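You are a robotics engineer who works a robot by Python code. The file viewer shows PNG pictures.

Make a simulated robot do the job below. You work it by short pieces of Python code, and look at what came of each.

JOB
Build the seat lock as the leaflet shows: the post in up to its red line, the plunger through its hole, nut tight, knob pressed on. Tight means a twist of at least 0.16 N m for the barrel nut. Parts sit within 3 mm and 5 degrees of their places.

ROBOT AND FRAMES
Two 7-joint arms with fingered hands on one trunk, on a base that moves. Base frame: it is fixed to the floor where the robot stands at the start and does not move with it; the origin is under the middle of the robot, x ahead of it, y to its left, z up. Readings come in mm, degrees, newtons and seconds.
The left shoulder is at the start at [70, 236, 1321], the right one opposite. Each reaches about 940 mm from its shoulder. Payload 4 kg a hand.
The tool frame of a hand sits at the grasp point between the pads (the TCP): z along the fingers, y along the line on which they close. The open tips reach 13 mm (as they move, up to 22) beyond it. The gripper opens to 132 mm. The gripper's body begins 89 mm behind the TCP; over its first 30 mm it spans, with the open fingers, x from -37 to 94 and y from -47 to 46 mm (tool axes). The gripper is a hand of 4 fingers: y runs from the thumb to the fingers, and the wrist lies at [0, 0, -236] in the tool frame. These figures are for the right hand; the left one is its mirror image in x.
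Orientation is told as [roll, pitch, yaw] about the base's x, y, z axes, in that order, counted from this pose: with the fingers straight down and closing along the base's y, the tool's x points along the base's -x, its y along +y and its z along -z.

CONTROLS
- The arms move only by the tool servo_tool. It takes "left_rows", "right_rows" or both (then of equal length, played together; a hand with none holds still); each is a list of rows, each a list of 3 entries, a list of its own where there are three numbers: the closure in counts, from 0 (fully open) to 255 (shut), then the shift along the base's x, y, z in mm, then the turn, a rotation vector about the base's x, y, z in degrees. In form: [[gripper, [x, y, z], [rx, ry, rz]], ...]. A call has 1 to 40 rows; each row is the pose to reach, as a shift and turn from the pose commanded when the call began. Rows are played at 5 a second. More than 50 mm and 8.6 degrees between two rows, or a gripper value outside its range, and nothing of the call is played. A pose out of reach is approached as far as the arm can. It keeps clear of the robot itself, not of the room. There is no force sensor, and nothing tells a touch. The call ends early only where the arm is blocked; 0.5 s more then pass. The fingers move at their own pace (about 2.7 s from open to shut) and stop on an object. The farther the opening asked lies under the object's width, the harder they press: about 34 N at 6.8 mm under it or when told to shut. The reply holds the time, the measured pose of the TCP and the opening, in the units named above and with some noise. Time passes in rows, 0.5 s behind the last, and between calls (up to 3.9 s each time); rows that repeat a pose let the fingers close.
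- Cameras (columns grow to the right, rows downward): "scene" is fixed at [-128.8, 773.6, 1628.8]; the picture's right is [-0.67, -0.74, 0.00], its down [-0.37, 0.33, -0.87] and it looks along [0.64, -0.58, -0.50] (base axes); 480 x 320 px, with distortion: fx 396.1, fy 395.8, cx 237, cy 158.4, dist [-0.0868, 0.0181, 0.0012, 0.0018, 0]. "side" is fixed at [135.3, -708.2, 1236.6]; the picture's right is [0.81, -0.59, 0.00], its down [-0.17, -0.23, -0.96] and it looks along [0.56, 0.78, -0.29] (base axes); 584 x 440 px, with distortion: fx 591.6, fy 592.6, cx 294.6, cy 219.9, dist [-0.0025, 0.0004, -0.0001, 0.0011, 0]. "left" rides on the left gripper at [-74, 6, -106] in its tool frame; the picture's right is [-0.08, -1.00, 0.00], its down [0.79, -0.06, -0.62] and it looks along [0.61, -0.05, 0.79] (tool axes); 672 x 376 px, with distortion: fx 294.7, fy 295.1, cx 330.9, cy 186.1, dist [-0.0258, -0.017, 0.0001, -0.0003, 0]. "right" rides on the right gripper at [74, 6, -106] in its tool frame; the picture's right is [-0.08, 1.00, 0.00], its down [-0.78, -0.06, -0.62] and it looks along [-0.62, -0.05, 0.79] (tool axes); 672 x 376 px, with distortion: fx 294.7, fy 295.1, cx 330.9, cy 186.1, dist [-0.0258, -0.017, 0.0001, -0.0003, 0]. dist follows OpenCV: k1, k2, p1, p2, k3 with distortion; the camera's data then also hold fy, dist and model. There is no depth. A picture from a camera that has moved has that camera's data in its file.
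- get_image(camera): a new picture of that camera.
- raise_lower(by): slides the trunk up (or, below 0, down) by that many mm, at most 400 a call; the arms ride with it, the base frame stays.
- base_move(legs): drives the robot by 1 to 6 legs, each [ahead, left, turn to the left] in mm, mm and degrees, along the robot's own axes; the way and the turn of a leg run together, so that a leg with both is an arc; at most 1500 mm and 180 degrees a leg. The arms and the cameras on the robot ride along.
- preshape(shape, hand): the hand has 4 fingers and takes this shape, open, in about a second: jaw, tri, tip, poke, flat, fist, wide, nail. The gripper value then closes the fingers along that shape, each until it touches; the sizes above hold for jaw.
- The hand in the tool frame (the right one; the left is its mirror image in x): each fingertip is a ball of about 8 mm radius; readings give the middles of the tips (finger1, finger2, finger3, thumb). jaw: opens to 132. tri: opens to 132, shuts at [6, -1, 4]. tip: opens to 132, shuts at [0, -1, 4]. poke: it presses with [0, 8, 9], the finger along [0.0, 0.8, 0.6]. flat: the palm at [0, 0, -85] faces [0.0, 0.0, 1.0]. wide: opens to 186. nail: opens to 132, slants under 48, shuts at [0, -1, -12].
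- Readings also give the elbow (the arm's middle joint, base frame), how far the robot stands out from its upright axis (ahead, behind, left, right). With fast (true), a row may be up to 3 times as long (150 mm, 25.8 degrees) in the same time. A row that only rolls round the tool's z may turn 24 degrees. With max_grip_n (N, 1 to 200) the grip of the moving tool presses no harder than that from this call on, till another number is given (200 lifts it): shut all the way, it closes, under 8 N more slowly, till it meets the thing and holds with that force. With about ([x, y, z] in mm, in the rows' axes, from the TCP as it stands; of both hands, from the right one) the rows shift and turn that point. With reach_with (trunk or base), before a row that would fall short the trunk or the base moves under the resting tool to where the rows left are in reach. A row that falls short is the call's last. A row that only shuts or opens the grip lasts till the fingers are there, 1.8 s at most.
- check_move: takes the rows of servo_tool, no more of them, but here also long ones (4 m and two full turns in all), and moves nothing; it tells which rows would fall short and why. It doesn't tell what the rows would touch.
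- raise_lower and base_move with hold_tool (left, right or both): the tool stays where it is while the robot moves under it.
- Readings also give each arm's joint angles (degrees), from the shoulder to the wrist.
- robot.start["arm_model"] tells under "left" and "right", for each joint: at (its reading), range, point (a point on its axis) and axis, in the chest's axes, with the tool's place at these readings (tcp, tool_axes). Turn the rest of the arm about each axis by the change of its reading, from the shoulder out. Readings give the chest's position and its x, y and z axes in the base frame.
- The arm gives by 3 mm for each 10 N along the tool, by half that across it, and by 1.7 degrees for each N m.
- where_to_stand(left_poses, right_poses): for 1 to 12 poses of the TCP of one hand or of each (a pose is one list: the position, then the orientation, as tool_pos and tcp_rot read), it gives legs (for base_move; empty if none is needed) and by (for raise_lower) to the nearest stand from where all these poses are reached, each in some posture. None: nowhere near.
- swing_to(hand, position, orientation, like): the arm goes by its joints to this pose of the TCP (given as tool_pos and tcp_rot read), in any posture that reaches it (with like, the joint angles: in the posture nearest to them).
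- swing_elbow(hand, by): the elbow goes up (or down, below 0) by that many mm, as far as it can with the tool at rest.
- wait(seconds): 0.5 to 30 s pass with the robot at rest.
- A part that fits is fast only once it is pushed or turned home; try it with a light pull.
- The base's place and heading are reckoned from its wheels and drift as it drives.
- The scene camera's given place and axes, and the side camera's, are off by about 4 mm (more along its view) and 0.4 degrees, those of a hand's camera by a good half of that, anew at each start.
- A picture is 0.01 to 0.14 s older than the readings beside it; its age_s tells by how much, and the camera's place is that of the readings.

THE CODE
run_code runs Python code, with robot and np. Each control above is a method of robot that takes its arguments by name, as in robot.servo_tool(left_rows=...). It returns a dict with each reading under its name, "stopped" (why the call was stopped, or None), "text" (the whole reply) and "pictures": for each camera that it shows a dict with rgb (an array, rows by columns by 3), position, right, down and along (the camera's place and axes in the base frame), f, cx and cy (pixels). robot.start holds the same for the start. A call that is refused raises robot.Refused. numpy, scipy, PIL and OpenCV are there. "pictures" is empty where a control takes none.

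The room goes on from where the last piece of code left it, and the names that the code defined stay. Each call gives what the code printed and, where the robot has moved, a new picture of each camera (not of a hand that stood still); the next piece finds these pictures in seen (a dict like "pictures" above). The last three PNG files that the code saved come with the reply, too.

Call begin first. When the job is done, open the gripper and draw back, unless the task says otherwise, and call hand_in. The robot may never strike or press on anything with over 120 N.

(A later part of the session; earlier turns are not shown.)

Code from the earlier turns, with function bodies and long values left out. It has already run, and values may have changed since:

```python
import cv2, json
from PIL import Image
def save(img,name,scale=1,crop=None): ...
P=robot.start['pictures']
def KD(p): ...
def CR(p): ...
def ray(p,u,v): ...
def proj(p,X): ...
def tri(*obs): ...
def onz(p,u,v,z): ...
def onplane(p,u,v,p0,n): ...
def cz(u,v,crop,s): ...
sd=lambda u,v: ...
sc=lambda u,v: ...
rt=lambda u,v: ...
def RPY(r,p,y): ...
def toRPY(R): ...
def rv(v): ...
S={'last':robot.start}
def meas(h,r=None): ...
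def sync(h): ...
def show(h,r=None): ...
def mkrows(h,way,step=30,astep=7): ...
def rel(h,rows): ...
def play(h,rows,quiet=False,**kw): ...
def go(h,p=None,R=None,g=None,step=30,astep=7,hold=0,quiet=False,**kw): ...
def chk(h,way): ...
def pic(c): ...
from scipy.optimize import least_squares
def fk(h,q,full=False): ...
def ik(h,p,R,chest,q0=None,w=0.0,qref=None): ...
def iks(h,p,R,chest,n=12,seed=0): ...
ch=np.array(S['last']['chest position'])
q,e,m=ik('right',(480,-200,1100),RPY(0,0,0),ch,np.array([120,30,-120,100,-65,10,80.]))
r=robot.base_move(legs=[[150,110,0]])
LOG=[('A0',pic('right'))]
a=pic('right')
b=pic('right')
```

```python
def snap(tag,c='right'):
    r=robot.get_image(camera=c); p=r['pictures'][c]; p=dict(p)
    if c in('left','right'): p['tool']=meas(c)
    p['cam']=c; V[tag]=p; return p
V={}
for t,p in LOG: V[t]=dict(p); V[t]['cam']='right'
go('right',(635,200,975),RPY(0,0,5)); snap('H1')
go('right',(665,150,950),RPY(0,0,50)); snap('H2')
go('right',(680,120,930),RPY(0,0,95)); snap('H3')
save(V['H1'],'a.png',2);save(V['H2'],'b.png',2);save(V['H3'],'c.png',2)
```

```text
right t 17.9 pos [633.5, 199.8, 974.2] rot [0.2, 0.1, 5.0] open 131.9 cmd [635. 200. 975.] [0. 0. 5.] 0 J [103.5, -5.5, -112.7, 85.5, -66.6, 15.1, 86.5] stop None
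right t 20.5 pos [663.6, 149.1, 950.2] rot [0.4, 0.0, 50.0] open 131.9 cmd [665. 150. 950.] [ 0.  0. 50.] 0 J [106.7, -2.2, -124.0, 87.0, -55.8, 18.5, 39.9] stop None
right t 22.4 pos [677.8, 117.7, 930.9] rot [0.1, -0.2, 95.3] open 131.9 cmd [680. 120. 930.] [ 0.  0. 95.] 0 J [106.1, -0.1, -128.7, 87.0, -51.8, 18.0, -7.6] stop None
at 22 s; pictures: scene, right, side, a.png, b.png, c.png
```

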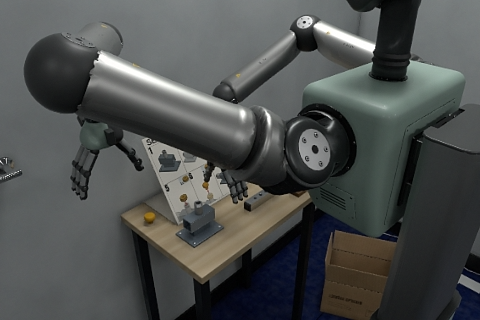

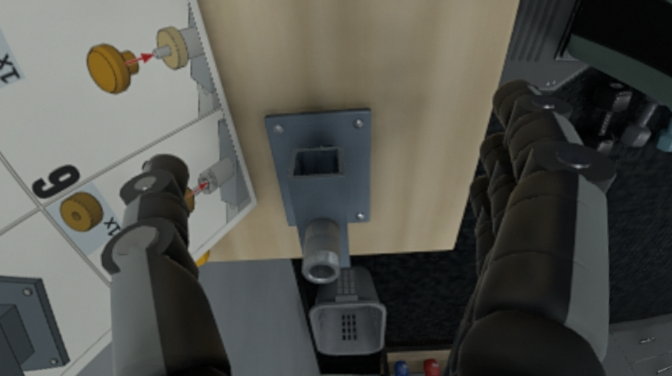

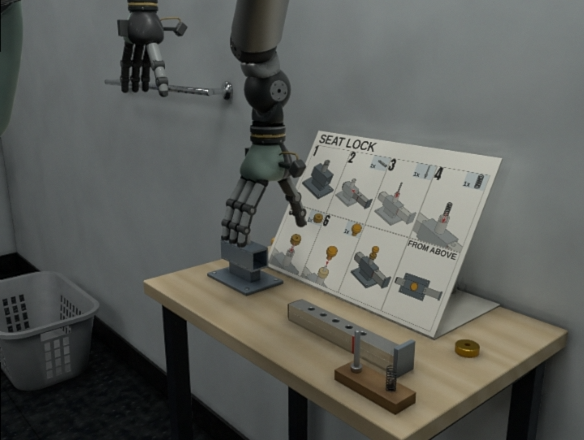

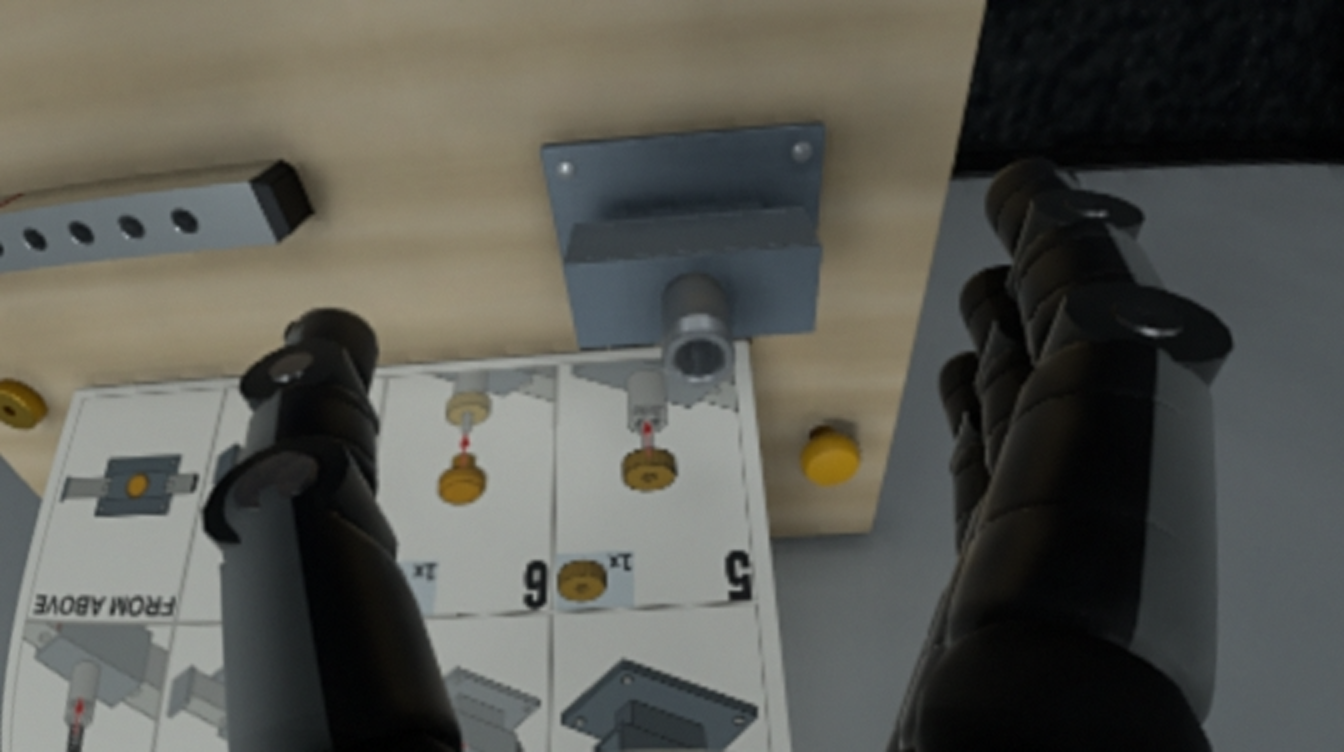

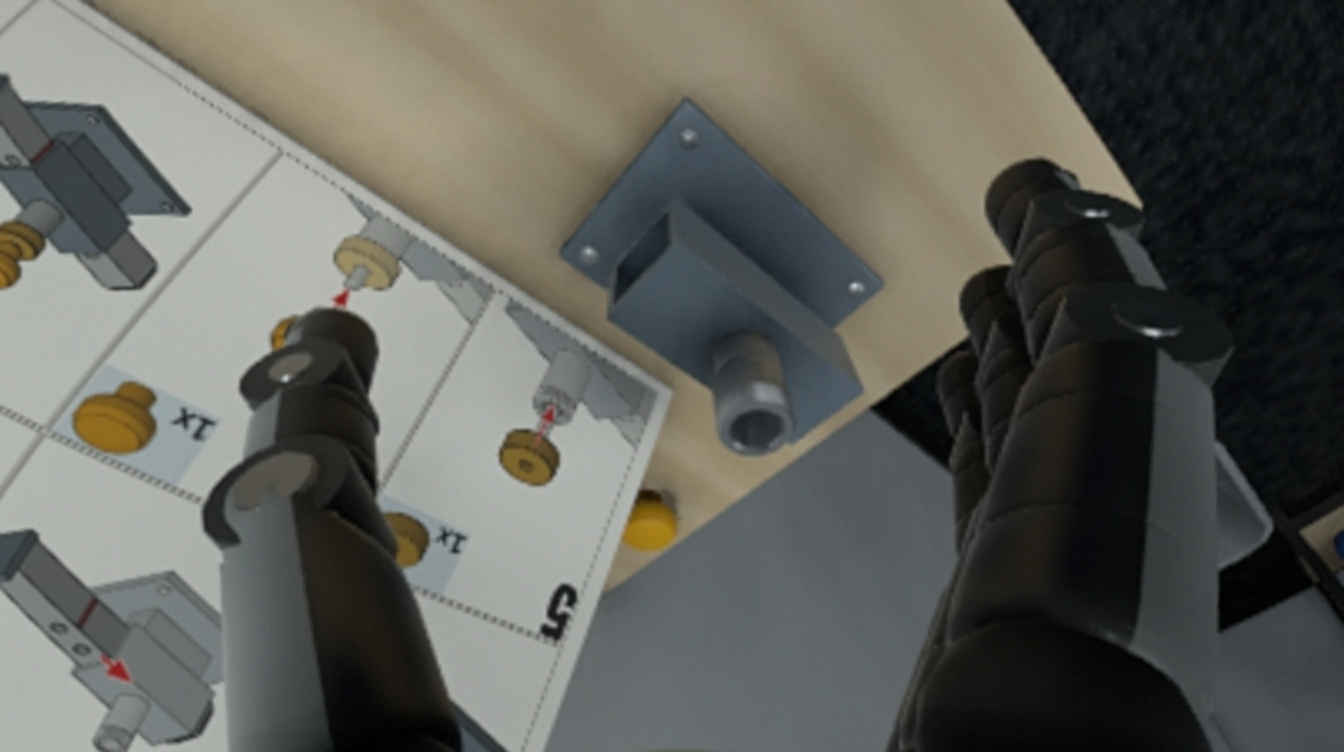

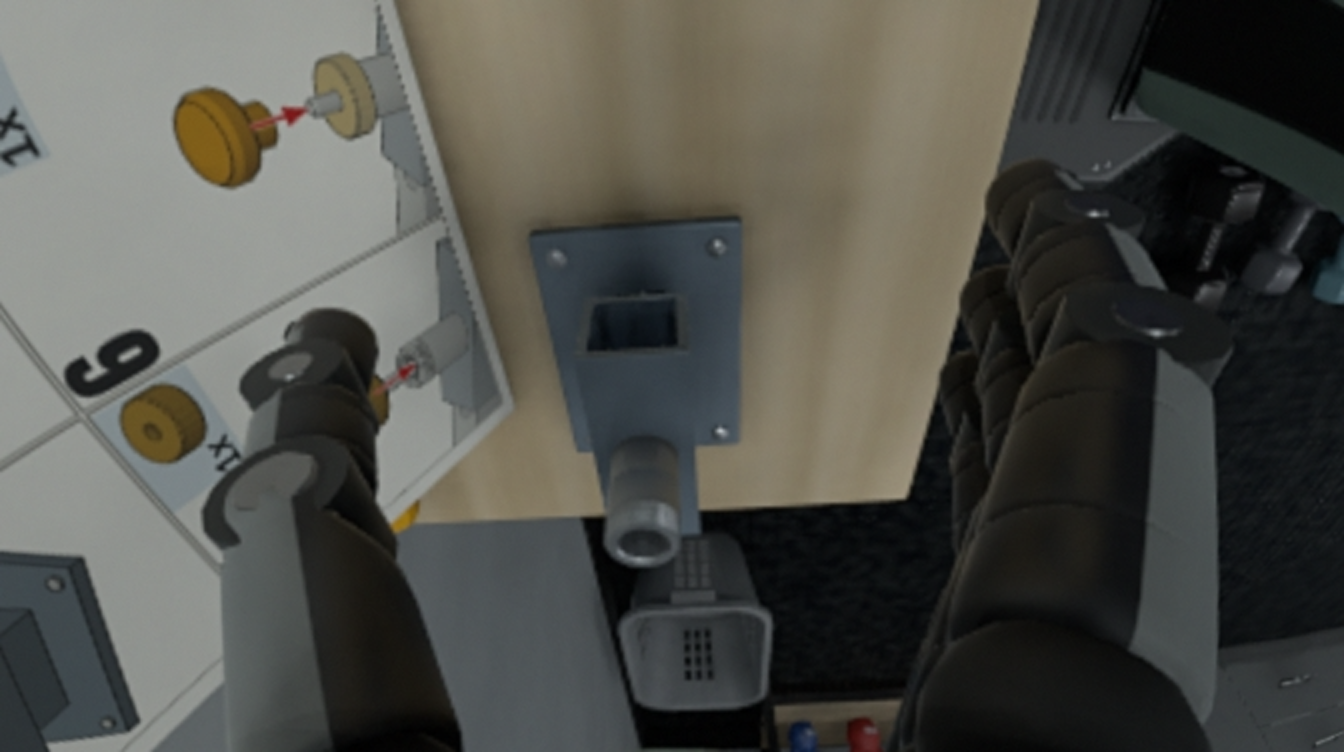

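```python
go('right',(680,105,880),rv([25,0,0])@RPY(0,0,95)); snap('H4')
go('right',(680,40,900),RPY(0,0,95)); snap('H5')
go('right',(680,-70,930),RPY(0,0,95)); snap('P1')
go('right',(680,-210,950),RPY(0,0,95)); snap('P2')
save(V['H4'],'a.png',2);save(V['P1'],'b.png',2);save(V['P2'],'c.png',2)
```

```text
right t 23.6 pos [678.9, 104.4, 879.5] rot [-2.1, -24.9, 95.7] open 131.9 cmd [680. 105. 880.] [ -2.33 -24.9   95.51] 0 J [93.9, 22.1, -125.5, 93.3, -32.0, 9.7, -22.3] stop None
right t 24.8 pos [678.3, 37.9, 900.2] rot [0.1, 0.0, 95.1] open 131.9 cmd [680.  40. 900.] [ 0.  0. 95.] 0 J [101.7, 11.8, -128.3, 92.0, -53.8, 10.2, -15.6] stop None
right t 26.1 pos [680.1, -72.4, 930.7] rot [0.1, 0.0, 95.1] open 131.9 cmd [680. -70. 930.] [ 0.  0. 95.] 0 J [104.2, 29.5, -126.1, 99.4, -59.5, 7.6, -27.2] stop None
right t 27.7 pos [679.3, -213.1, 949.8] rot [0.2, -0.1, 95.1] open 131.9 cmd [ 680. -210.  950.] [ 0.  0. 95.] 0 J [105.4, 48.7, -124.0, 98.4, -66.5, 6.9, -47.1] stop None
at 28 s; pictures: scene, right, side, a.png, b.png, c.png
```

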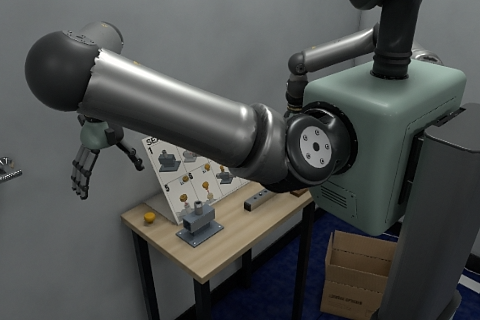

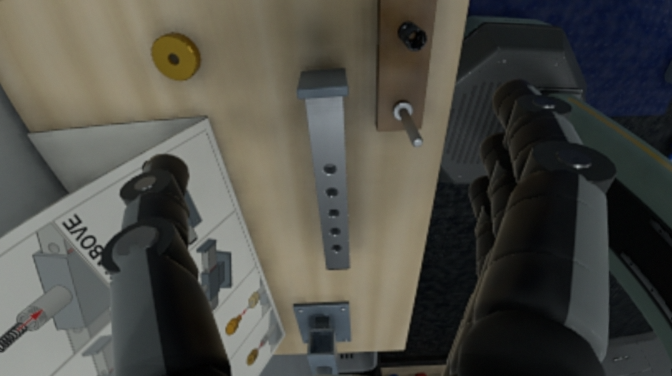

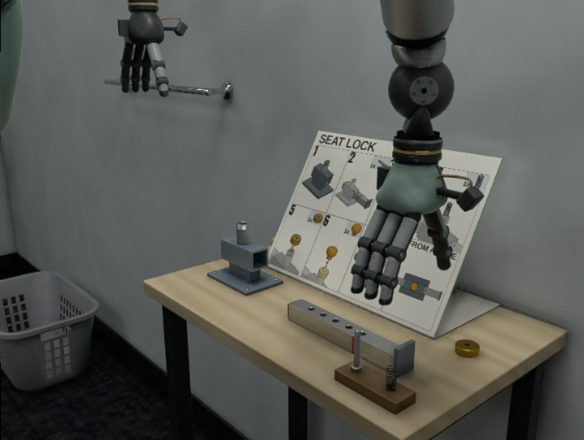

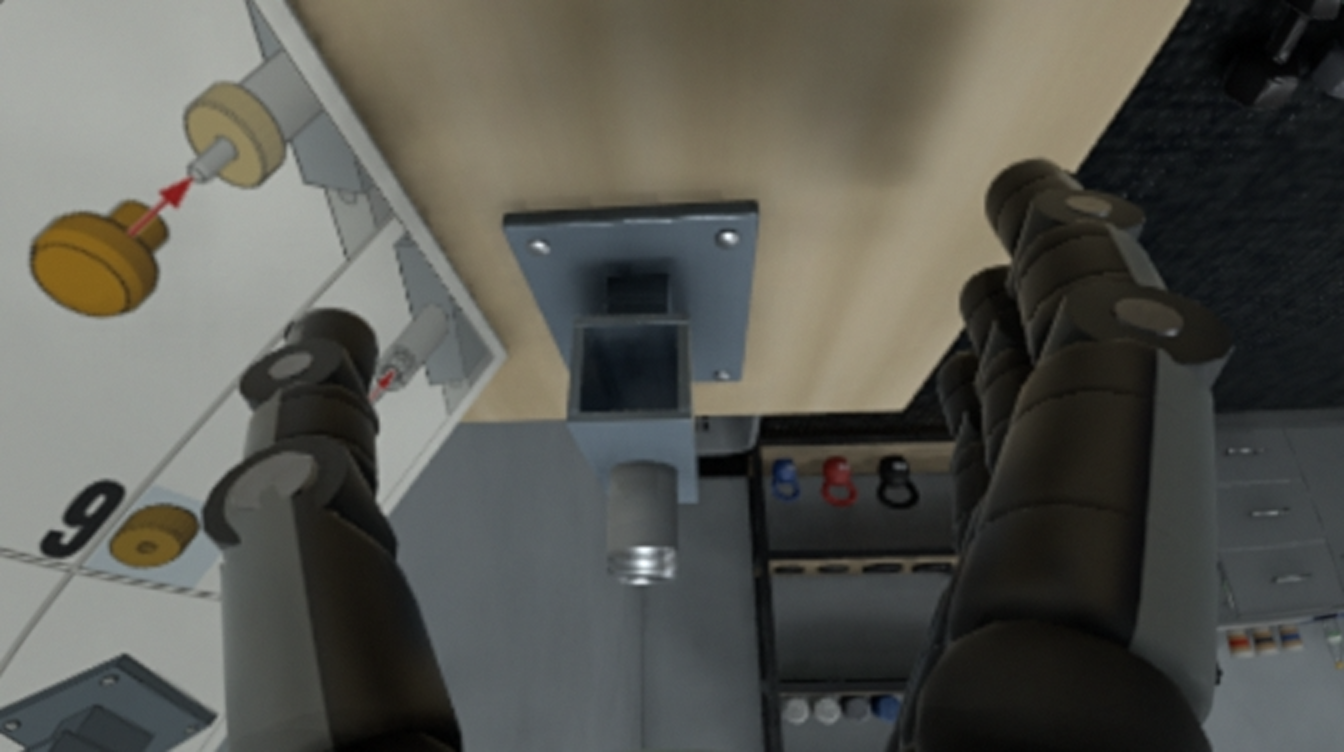

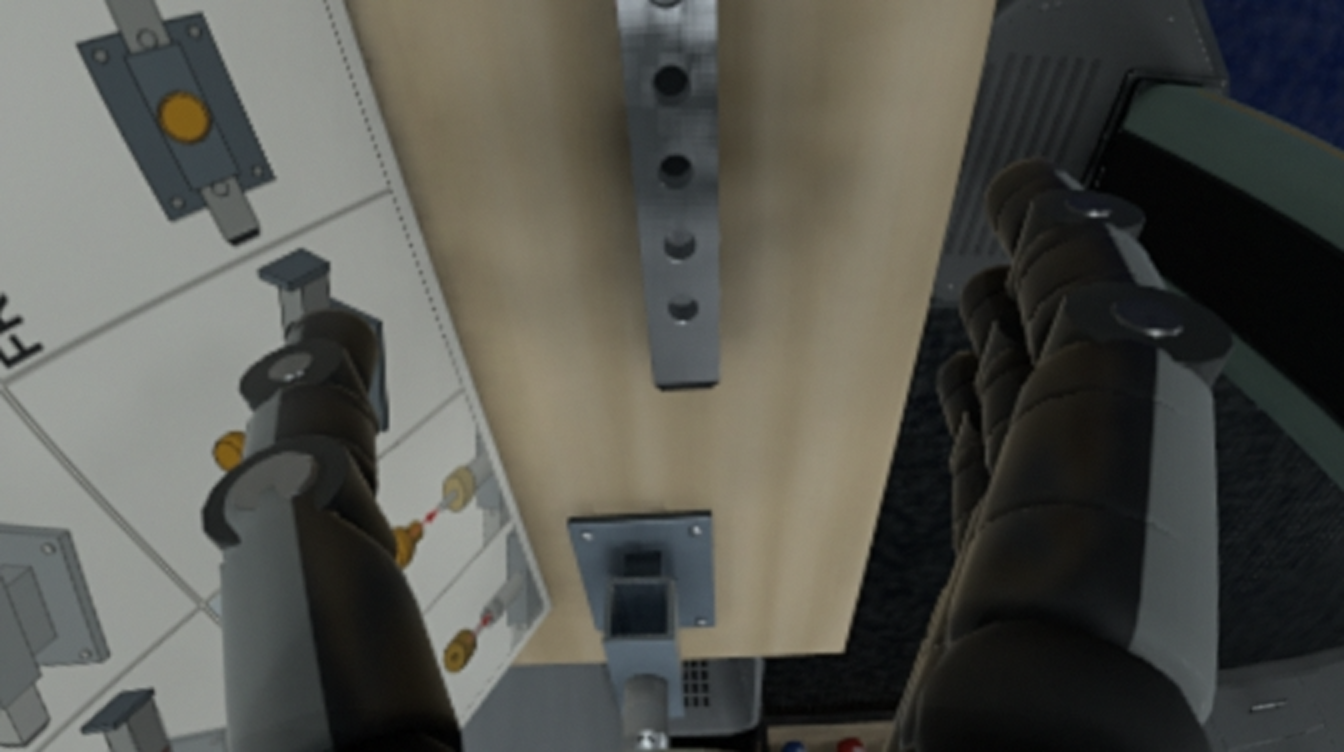

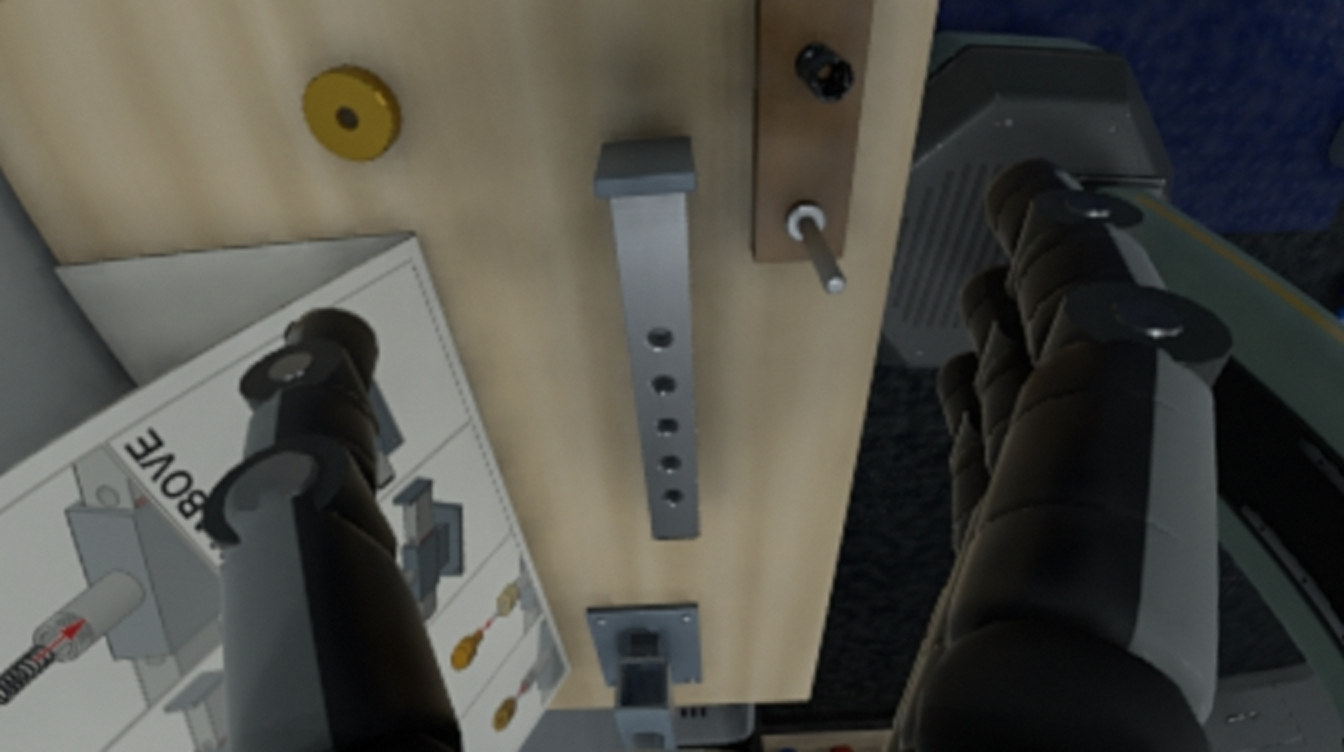

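```python
go('right',(630,-160,950),RPY(0,0,50)); snap('P3')
go('right',(620,-80,930),RPY(0,0,5)); snap('P4')
go('right',(590,-205,915),RPY(0,-10,5)); snap('P5')
save(V['P3'],'a.png',2);save(V['P4'],'b.png',2);save(V['P5'],'c.png',2)
```

```text
right t 29.6 pos [628.1, -162.2, 950.2] rot [0.3, 0.1, 50.1] open 131.9 cmd [ 630. -160.  950.] [ 0.  0. 50.] 0 J [101.9, 49.8, -117.3, 110.9, -70.4, 1.1, 9.2] stop None
right t 31.5 pos [618.6, -82.1, 929.5] rot [-0.1, 0.0, 4.8] open 131.9 cmd [620. -80. 930.] [0. 0. 5.] 0 J [96.5, 39.9, -112.1, 112.4, -71.5, -2.3, 66.2] stop None
right t 33.0 pos [589.4, -208.0, 914.7] rot [0.0, -9.6, 4.9] open 131.9 cmd [ 590. -205.  915.] [ -0. -10.   5.] 0 J [99.0, 66.2, -118.4, 124.0, -64.7, -15.5, 49.2] stop None
at 33 s; pictures: scene, right, side, a.png, b.png, c.png
```

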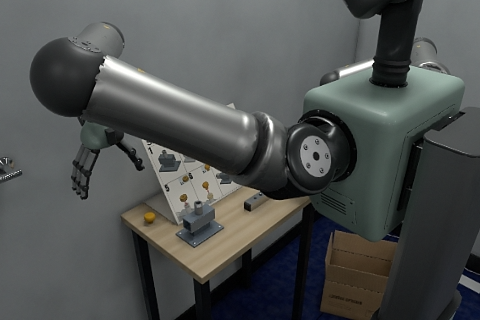

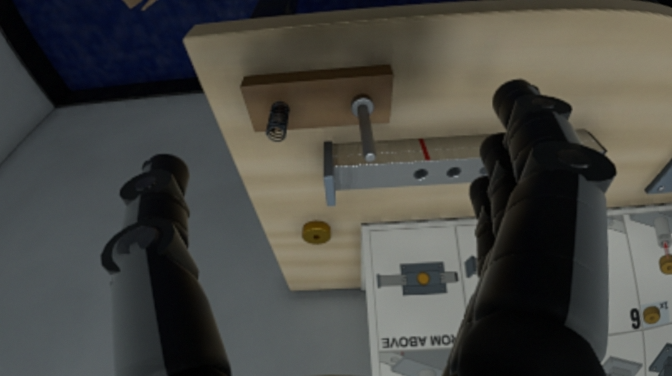

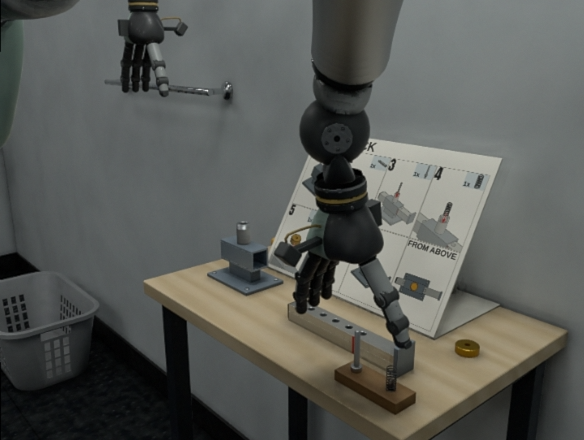

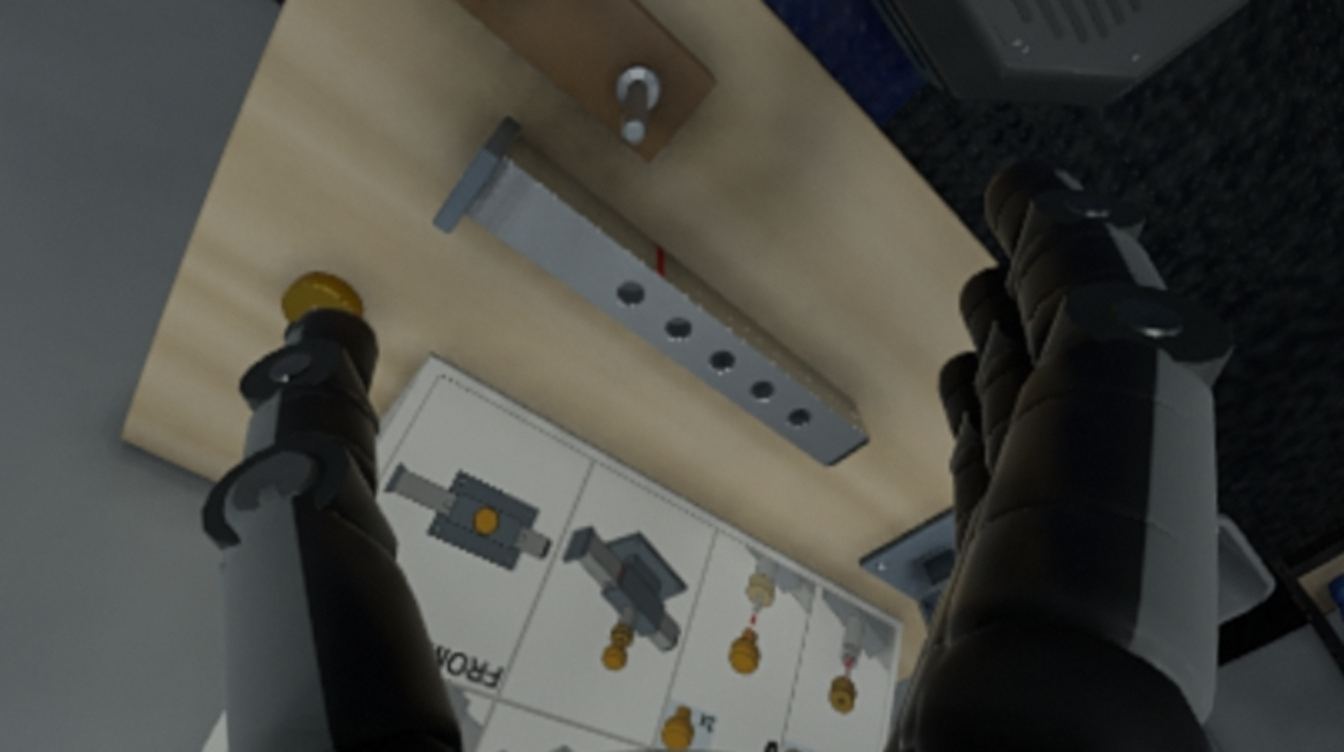

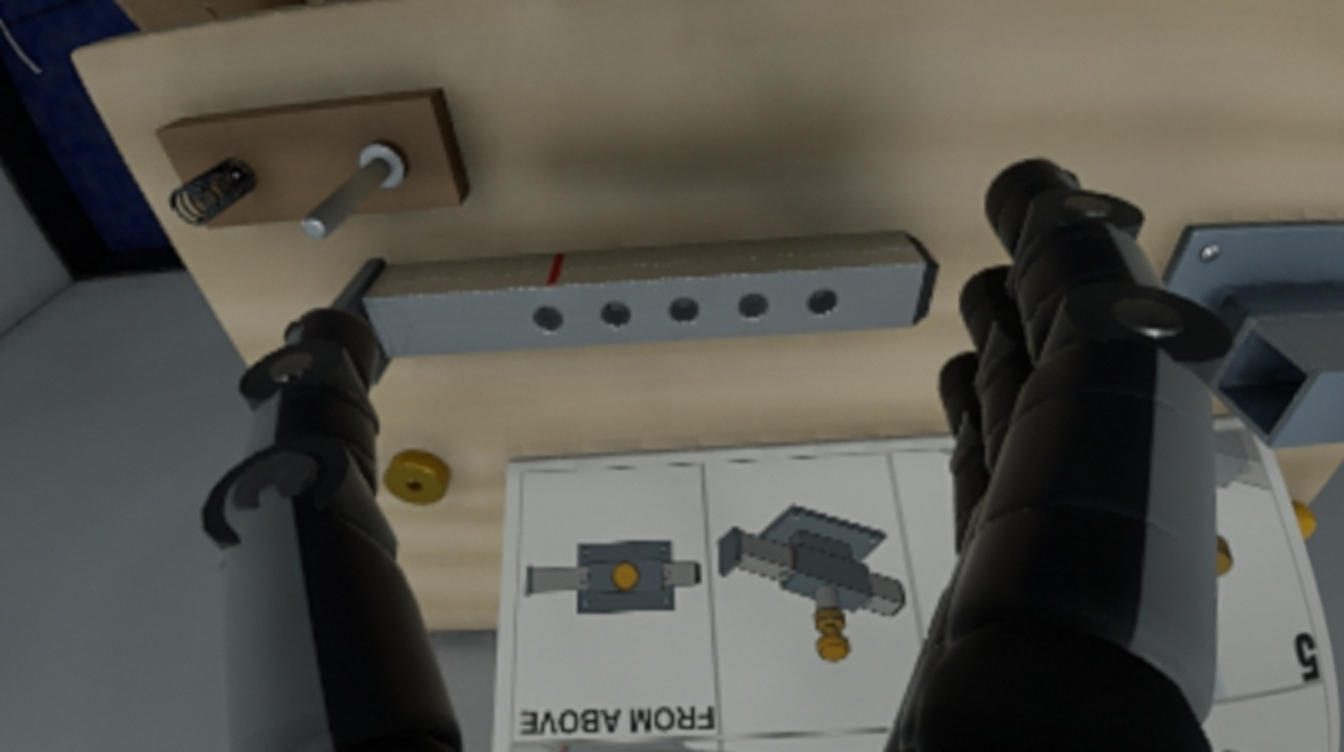

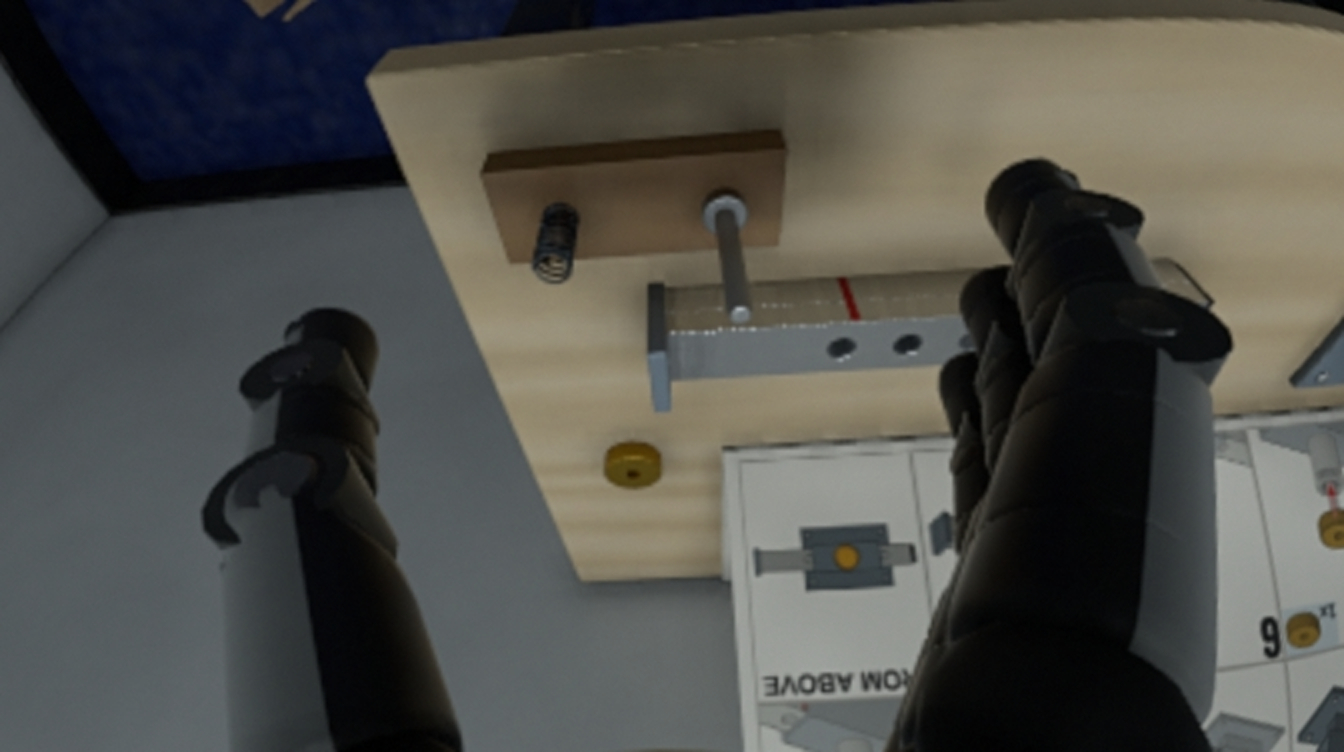

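```python
OB={
'H1':dict(sNR=(566,168),sNL=(802,151),tNR=(565,263),tNL=(821,243),tFR=(578,347),tFL=(815,331),bar=(698,355),lBR=(75,391),h1=(184,221),h2=(131,227),h3=(81,233),h4=(35,239),TFL=(872,532)),
'H2':dict(sNR=(688,137),sNL=(856,287),sFR=(589,254),tNR=(670,245),tFR=(609,317),tNL=(863,390),bar=(755,429),lBL=(672,386)),
'H3':dict(sNR=(717,246),sFR=(557,257),sNL=(721,432),tNR=(690,350),tFR=(577,356),tNL=(700,531),bar=(642,544),lBL=(513,408),TNL=(908,498)),
'H4':dict(sNR=(728,237),sFR=(539,246),sNL=(722,375),tNR=(693,417),tFR=(569,420),tNL=(697,502),lBL=(506,354),TNL=(903,410)),
'P1':dict(sNR=(696,530),sFR=(587,535),sNL=(701,622),tNR=(677,638),tFR=(604,641),h4=(670,81),h3=(676,170),h2=(680,245),h1=(683,309),lBL=(550,607),TNL=(845,652)),
'P2':dict(h5=(659,339),h4=(664,384),h3=(667,426),h2=(671,463),h1=(673,497),pl=(835,285),nut=(347,118),lBR=(415,234),TNL=(811,699),sNR=(686,619),sFR=(602,622),col=(806,221)),
'P3':dict(h5=(631,294),h4=(678,328),h3=(722,361),h2=(763,391),h1=(799,418),pl=(633,131),lBR=(433,354),TFR=(122,437),sNR=(882,567),col=(638,90)),
'P4':dict(h5=(548,319),h4=(615,314),h3=(684,310),h2=(752,305),h1=(821,301),pl=(315,228),nut=(415,485),lBR=(509,461),sNR=(1210,252),tFR=(1270,446),col=(382,166),spr=(190,205)),
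'P5':dict(h5=(842,349),h4=(907,345),pl=(739,314),nut=(633,474),lBR=(724,448),TFR=(582,581),col=(726,214),spr=(552,264)),
}
def corr(p,c,d=None):
    q=dict(p); C=CR(p); U,_,Vt=np.linalg.svd(C); C=U@Vt
    pos=p['position']+C@c[:3]; C2=C@rv(c[3:6])
    if d is not None: pos=pos+d[:3]; C2=rv(d[3:])@C2
    q['position']=pos;q['right'],q['down'],q['along']=C2.T; return q
def BA(OB,sp=0.3,sr=0.1):
    views=list(OB); names=[n for n in sorted({n for o in OB.values() for n in o}) if sum(n in o for o in OB.values())>1]
    X0=np.array([tri(*[(V[v],OB[v][n][0]/2-.25,OB[v][n][1]/2-.25) for v in views if n in OB[v]])[0] for n in names])
    def f(x):
        c=x[:6];d=x[6:6+6*len(views)].reshape(-1,6);X=x[6+6*len(views):].reshape(-1,3); r=[c[:3]/2.0,c[3:]/0.3]
        for i,v in enumerate(views):
            q=corr(V[v],c,d[i]); ns=[n for n in names if n in OB[v]]
            r.append(((proj(q,X[[names.index(n) for n in ns]])-(np.array([OB[v][n] for n in ns])/2-.25))/0.5).ravel())
            r+= [d[i,:3]/sp,d[i,3:]/sr]
        return np.concatenate(r)
    s=least_squares(f,np.r_[np.zeros(6+6*len(views)),X0.ravel()],loss='soft_l1')
    x=s.x; cov=np.linalg.inv(s.jac.T@s.jac)
    print('c',x[:6],'sd',np.sqrt(np.diag(cov))[:6],'rms',np.sqrt(np.mean(s.fun**2)))
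    d=x[6:6+6*len(views)].reshape(-1,6)
    for v,dd in zip(views,d): print(v,dd)
    X=dict(zip(names,x[6+6*len(views):].reshape(-1,3)))
    return x[:6],dict(zip(views,d)),X
cR,dV,X=BA(OB)
for n in X: print(n,X[n])
```

```text
c [-0.36  1.    1.73 -0.03  0.09  0.07] sd [0.5  1.15 1.19 0.12 0.11 0.11] rms 6.151611785915948
H1 [ 0.1  -0.04  0.02  0.05  0.03 -0.03]
H2 [-0.13  0.08  0.04  0.24 -0.01 -0.01]
H3 [-0.48 -0.   -0.09 -0.03  0.13  0.01]
H4 [ 0.45 -0.04 -0.02 -0.03 -0.07  0.  ]
P1 [ 0.4   0.06  0.06  0.07 -0.13 -0.02]
P2 [-0.06  0.03 -0.17 -0.02  0.03  0.02]
P3 [-0.36  0.01  0.04 -0.03  0.11  0.1 ]
P4 [-0.11 -0.01  0.04 -0.04  0.02 -0.11]
P5 [ 0.21 -0.09  0.05 -0.08 -0.12 -0.  ]
TFR [ 983.24 -267.73  803.29]
TNL [522.91 330.75 800.23]
bar [683.9  214.35 916.14]
col [ 617.97 -182.34  822.68]
h1 [669.26 -16.03 830.92]
h2 [671.36 -43.74 830.77]
h3 [673.84 -71.68 830.51]
h4 [676.25 -99.9  830.12]
h5 [ 678.61 -127.44  830.66]
lBL [753.82 251.76 805.89]
lBR [ 790.59 -166.34  804.86]
nut [ 802.56 -220.03  813.19]
pl [ 618.21 -182.45  875.45]
sFR [721.98 163.8  809.25]
sNL [644.99 265.67 809.57]
sNR [654.38 157.82 809.48]
spr [ 622.76 -242.5   845.47]
tFR [706.73 166.74 875.78]
tNL [659.89 262.06 876.01]
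tNR [668.47 164.13 875.39]
at 33 s; pictures: none, as the robot has not moved
```

```python
for v in OB:
    q=corr(V[v],cR,dV[v])
    print(v,{n:(proj(q,X[n])-(np.array(OB[v][n])/2-.25)).round(1).tolist() for n in OB[v] if n in X and np.linalg.norm(proj(q,X[n])-(np.array(OB[v][n])/2-.25))>0.8})
```

```text
H1 {'tFR': [0.4, -1.1], 'bar': [0.2, 1.6], 'lBR': [1.0, -0.9]}
H2 {'sNL': [-0.3, 0.7], 'tNR': [4.6, -1.5], 'tFR': [-0.9, -0.4], 'lBL': [0.0, 2.6]}
H3 {'bar': [0.6, -0.7]}
H4 {'tNR': [-1.1, -0.1], 'TNL': [0.9, -0.1]}
P1 {'tNR': [-1.0, 0.5], 'lBL': [0.7, -0.4]}
P2 {}
P3 {'sNR': [41.0, -22.7]}
P4 {}
P5 {'lBR': [-0.3, 1.1]}
at 33 s; pictures: none, as the robot has not moved
```

```python
OB['P3']['sFR']=OB['P3'].pop('sNR'); OB['H2'].pop('tNR'); OB['H2'].pop('lBL')
cR,dV,X=BA(OB)
for n in X: print(n,X[n])
CC={'right':cR,'left':np.zeros(6),'side':np.zeros(6),'scene':np.zeros(6)}
def cv(tag):
    p=V[tag]; return corr(p,CC[p['cam']],dV.get(tag))
def circ(c,r,ax=(0,0,1),n=48):
    ax=np.array(ax,float);ax/=np.linalg.norm(ax); a=np.cross(ax,[0.3,1,0.1]);a/=np.linalg.norm(a);b=np.cross(ax,a)
    t=np.linspace(0,2*np.pi,n+1); return np.array(c,float)+r*(np.outer(np.cos(t),a)+np.outer(np.sin(t),b))
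def seg(a,b,n=8): return np.linspace(np.array(a,float),np.array(b,float),n)
def boxl(o,R,lo,hi):
    out=[]
    for ax in range(3):
        i,j=[k for k in range(3) if k!=ax]
        for s in (lo[i],hi[i]):
            for t in (lo[j],hi[j]):
                a=np.zeros(3);a[i]=s;a[j]=t;b=a.copy();a[ax]=lo[ax];b[ax]=hi[ax]
                out.append(seg(o+R@a,o+R@b))
    return out
def zoom(p,ctr,half=(60,60),s=6,lines=(),gamma=1.0,ticks=True,dots=False):
    if isinstance(p,str): p=cv(p)
    c=proj(p,ctr) if len(ctr)==3 else np.array(ctr,float)
    x0,y0=int(round(c[0]-half[0])),int(round(c[1]-half[1])); w,h=2*half[0],2*half[1]
    M=np.array([[s,0,-(x0-.5)*s-.5],[0,s,-(y0-.5)*s-.5]],float)
    a=(255*(np.asarray(p['rgb'])/255.)**gamma).astype(np.uint8)
    im=cv2.warpAffine(a,M,(w*s,h*s),flags=cv2.INTER_CUBIC)
    cols=[(0,255,0),(255,0,255),(0,255,255),(255,255,0)]
    for L in lines:
        col=cols[0]
        if isinstance(L,tuple): L,col=L[0],cols[L[1]]
        uv=np.atleast_2d(proj(p,L)); q=(uv@M[:,:2].T+M[:,2])
        if dots or len(q)==1:
            for z in q: cv2.circle(im,tuple((z*16).astype(int)),20,col,-1,cv2.LINE_AA,4)
        else: cv2.polylines(im,[(q*16).astype(np.int32)],False,col,1,cv2.LINE_AA,4)
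    if ticks:
        for u in range((x0+9)//10*10,x0+w,10):
            X_=int(round(u*s+M[0,2])); cv2.line(im,(X_,0),(X_,8),(255,255,0),1); cv2.putText(im,str(u),(X_-12,20),0,0.38,(255,255,0),1,cv2.LINE_AA)
        for v in range((y0+9)//10*10,y0+h,10):
            Y_=int(round(v*s+M[1,2])); cv2.line(im,(0,Y_),(8,Y_),(255,255,0),1); cv2.putText(im,str(v),(10,Y_+4),0,0.38,(255,255,0),1,cv2.LINE_AA)
    return im
def sheet(ims,name):
    h=max(i.shape[0] for i in ims); Image.fromarray(np.hstack([np.pad(i,((0,h-i.shape[0]),(0,4),(0,0))) for i in ims])).save(name)
Rh=rv([0,0,5.0]); oh=np.array([X['bar'][0],X['bar'][1],0])
Lh=boxl(oh,Rh,(-19.5,-49,837),(19.5,49,876))+[circ(X['bar'],7),circ(X['bar'],11),circ([*oh[:2],876],11)]
sheet([zoom(t,(*oh[:2],872),(62,70),6,Lh,0.7) for t in('H4','H3')],'a.png')
sheet([zoom(t,(*oh[:2],872),(75,70),5,Lh,0.7) for t in('H1','H2')],'b.png')
sheet([zoom(t,(*oh[:2],872),(50,75),7,[],0.6) for t in('H4','H5')],'c.png')
```

```text
c [-0.28  1.16  1.55 -0.02  0.07  0.06] sd [0.49 1.16 1.18 0.12 0.1  0.1 ] rms 0.6773730353806975
H1 [ 0.06 -0.03 -0.03  0.05  0.05 -0.  ]
H2 [-0.04  0.12  0.06  0.21  0.01 -0.01]
H3 [-0.69 -0.03 -0.07 -0.02  0.09  0.01]
H4 [ 0.37 -0.05 -0.02 -0.03 -0.07  0.  ]
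P1 [ 0.42  0.05  0.05  0.06 -0.13 -0.01]
P2 [-0.05  0.04 -0.16 -0.02  0.03  0.03]
P3 [-0.38  0.02  0.02 -0.01  0.11  0.02]
P4 [-0.12 -0.03  0.06 -0.05  0.01 -0.1 ]
P5 [ 0.22 -0.08  0.07 -0.09 -0.13 -0.02]
TFR [ 982.71 -268.06  803.89]
TNL [522.84 330.86 800.25]
bar [683.87 214.37 916.33]
col [ 618.   -182.36  822.97]
h1 [669.3  -16.07 831.15]
h2 [671.41 -43.78 831.  ]
h3 [673.89 -71.71 830.75]
h4 [676.3  -99.94 830.37]
h5 [ 678.67 -127.48  830.9 ]
lBL [754.52 254.01 804.76]
lBR [ 790.65 -166.4   805.1 ]
nut [ 802.59 -220.05  813.5 ]
pl [ 618.23 -182.45  875.73]
sFR [721.96 163.77 809.45]
sNL [644.96 265.68 809.7 ]
sNR [654.27 157.83 809.54]
spr [ 622.79 -242.53  845.76]
tFR [706.67 166.8  875.93]
tNL [659.81 262.06 876.19]
tNR [668.03 164.27 875.45]
at 33 s; pictures: a.png, b.png, c.png
```

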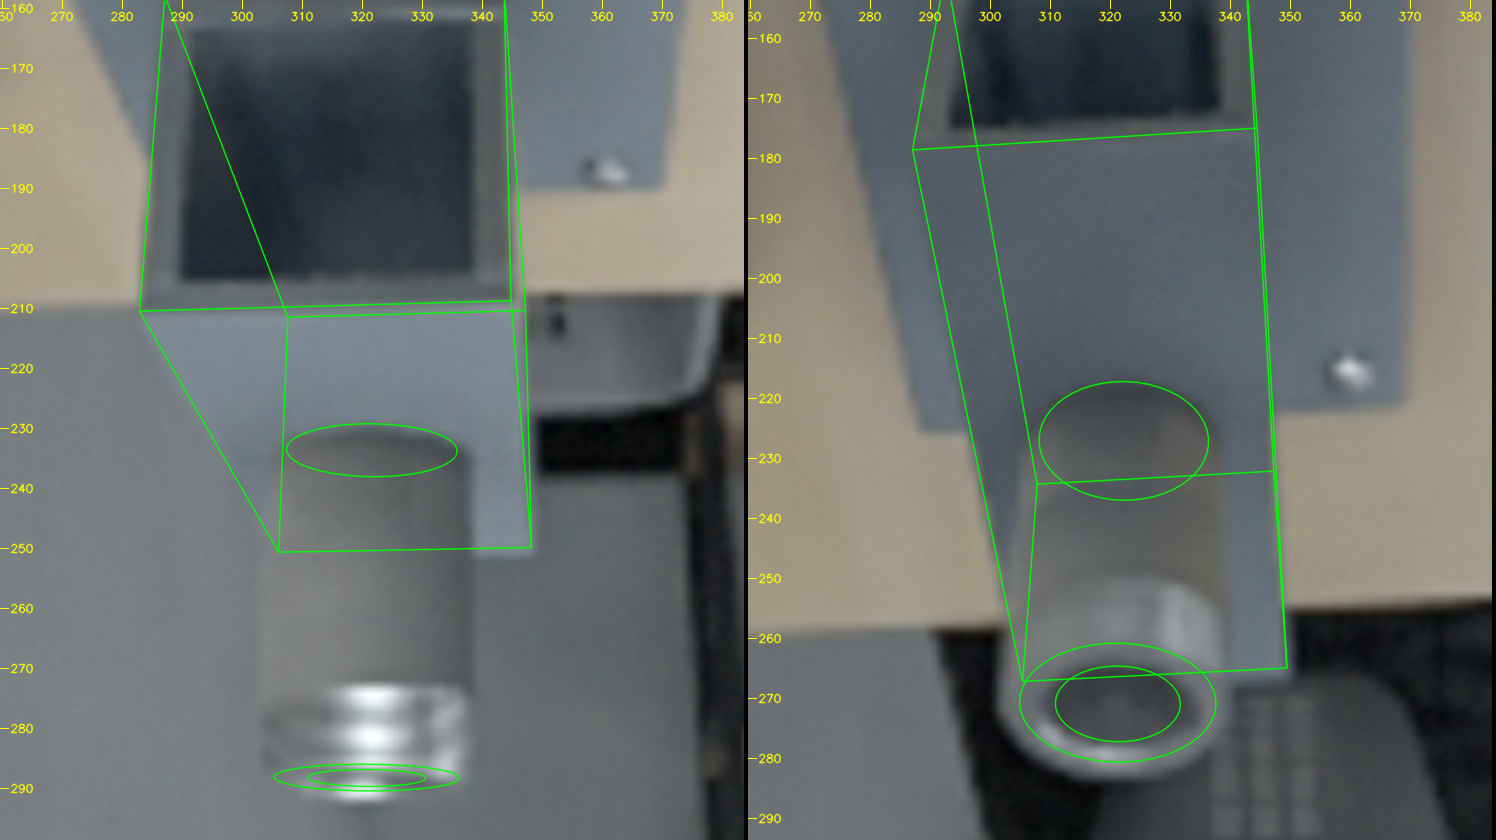

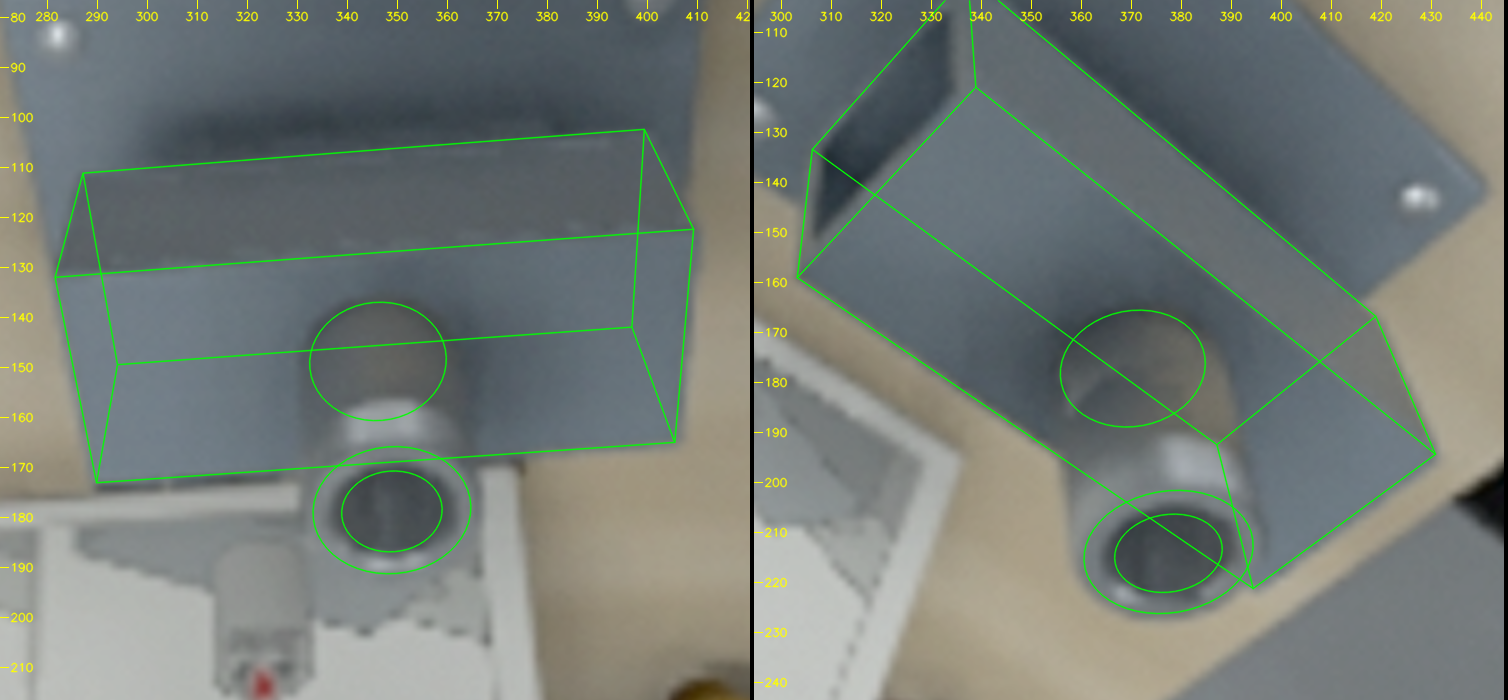

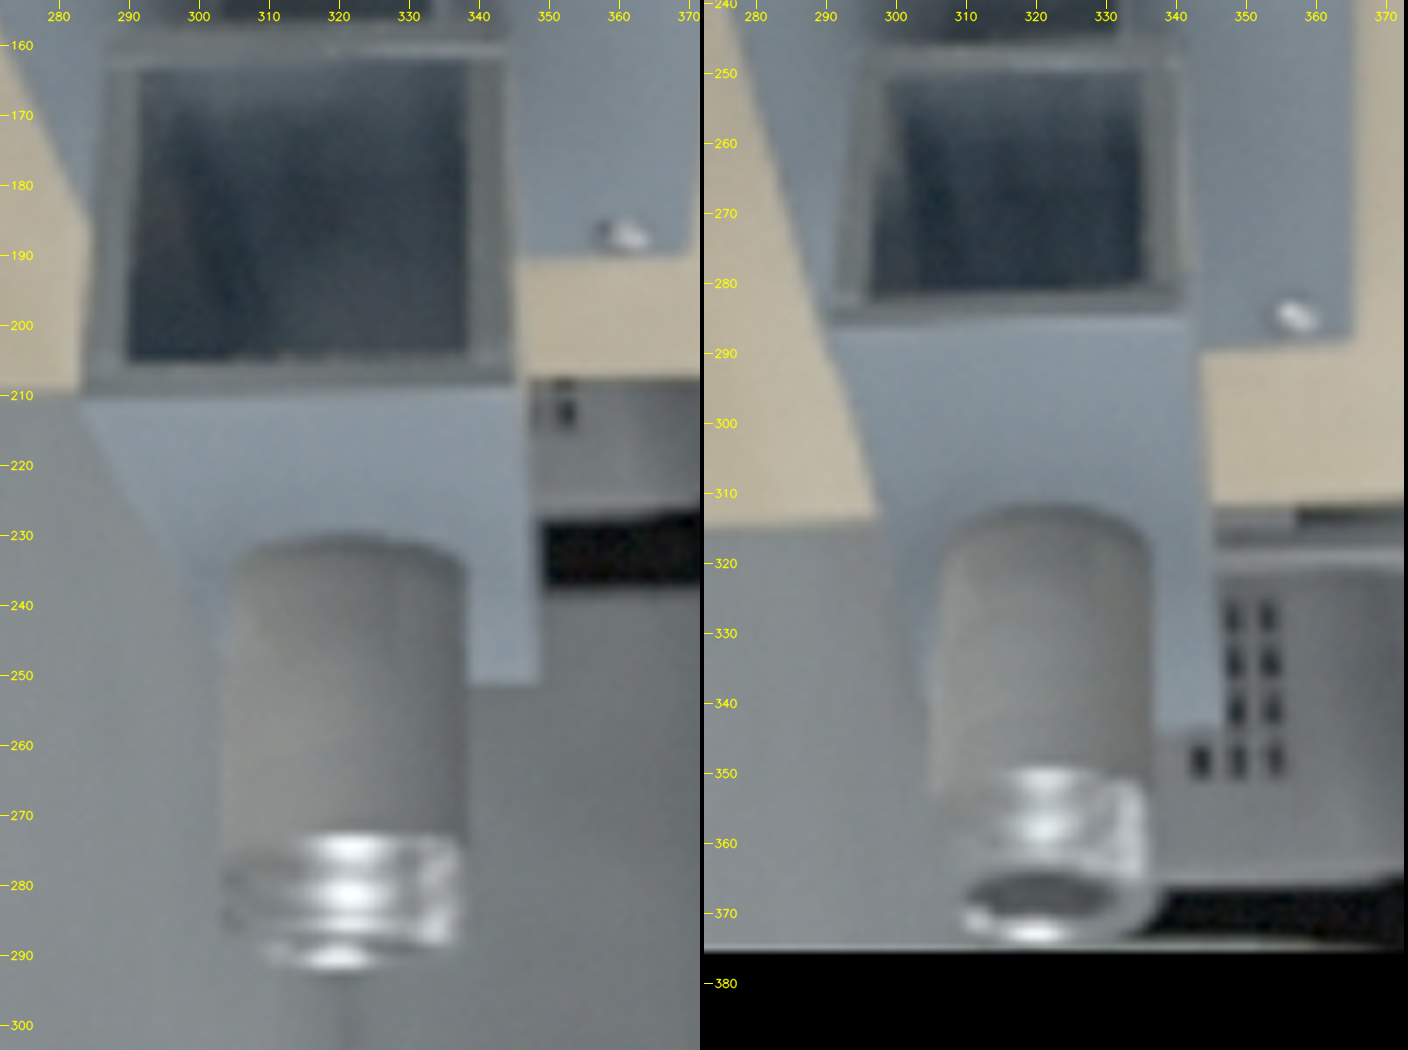

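```python
Rp=rv([0,0,4.8]); op=np.array([673.9,-71.8,815.7])
Lp=boxl(op,Rp,(-15,-126,-15),(15,96,15))+boxl(op,Rp,(-20,-133,-15),(20,-126,30))+[(seg(op+Rp@[-15,-50,-15],op+Rp@[-15,-50,15]),2)]+[circ(op+Rp@[0,28*k,15],5.5) for k in range(-2,3)]
sheet([zoom('P4',op+Rp@[0,-15,0],(170,50),4,Lp,0.7)],'a.png')
sheet([zoom('P2',op+Rp@[0,-60,0],(50,120),4,Lp,0.7),zoom('P1',op+Rp@[0,20,0],(50,120),4,Lp,0.7)],'b.png')
go('right',(679,-116,930),RPY(0,0,94.8))
for g in (60,110,150,180,200,230,255):
    r=go('right',g=g,quiet=True,hold=2); print(g,r['right_opening'],r['right_fingertips'],r['time_s'])
r=go('right',g=130,hold=2)
```

```text
right t 36.1 pos [678.3, -117.2, 930.3] rot [0.3, 0.1, 94.9] open 131.9 cmd [ 679. -116.  930.] [ 0.   0.  94.8] 0 J [102.5, 37.9, -120.4, 100.2, -66.2, 5.9, -34.0] stop None
60 100.1 [[23.3, 58.0, 6.4], [0.2, 57.2, 6.9], [-23.2, 57.1, 5.4], [0.1, -60.7, 3.5]] 38.1
110 74.9 [[22.8, 44.5, 5.9], [-0.3, 45.3, 6.2], [-23.6, 44.8, 5.4], [0.6, -47.6, 3.9]] 39.9
150 53.9 [[22.9, 35.5, 5.4], [0.2, 34.7, 5.7], [-22.8, 34.8, 4.6], [-0.2, -36.4, 2.7]] 41.4
180 37.8 [[22.7, 26.5, 5.3], [-0.2, 26.2, 5.6], [-23.3, 27.1, 4.9], [0.0, -27.9, 3.8]] 42.8
200 28.9 [[23.0, 21.5, 4.5], [0.1, 22.4, 5.2], [-22.9, 22.2, 4.7], [0.7, -24.0, 4.2]] 44.0
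230 13.5 [[23.6, 14.3, 4.6], [0.4, 13.8, 5.1], [-22.9, 13.8, 4.8], [-0.3, -14.7, 2.8]] 45.4
255 0.0 [[23.6, -11.2, -2.9], [0.3, 13.2, 7.6], [-23.6, -12.4, -3.2], [0.3, 5.4, -3.0]] 46.9
right t 48.6 pos [677.9, -117.2, 929.9] rot [0.4, 0.2, 94.7] open 64.7 cmd [ 679. -116.  930.] [ 0.   0.  94.8] 130 J [102.4, 37.8, -120.3, 100.3, -66.3, 5.8, -33.7] stop None
at 49 s; pictures: scene, right, side, a.png, b.png
```

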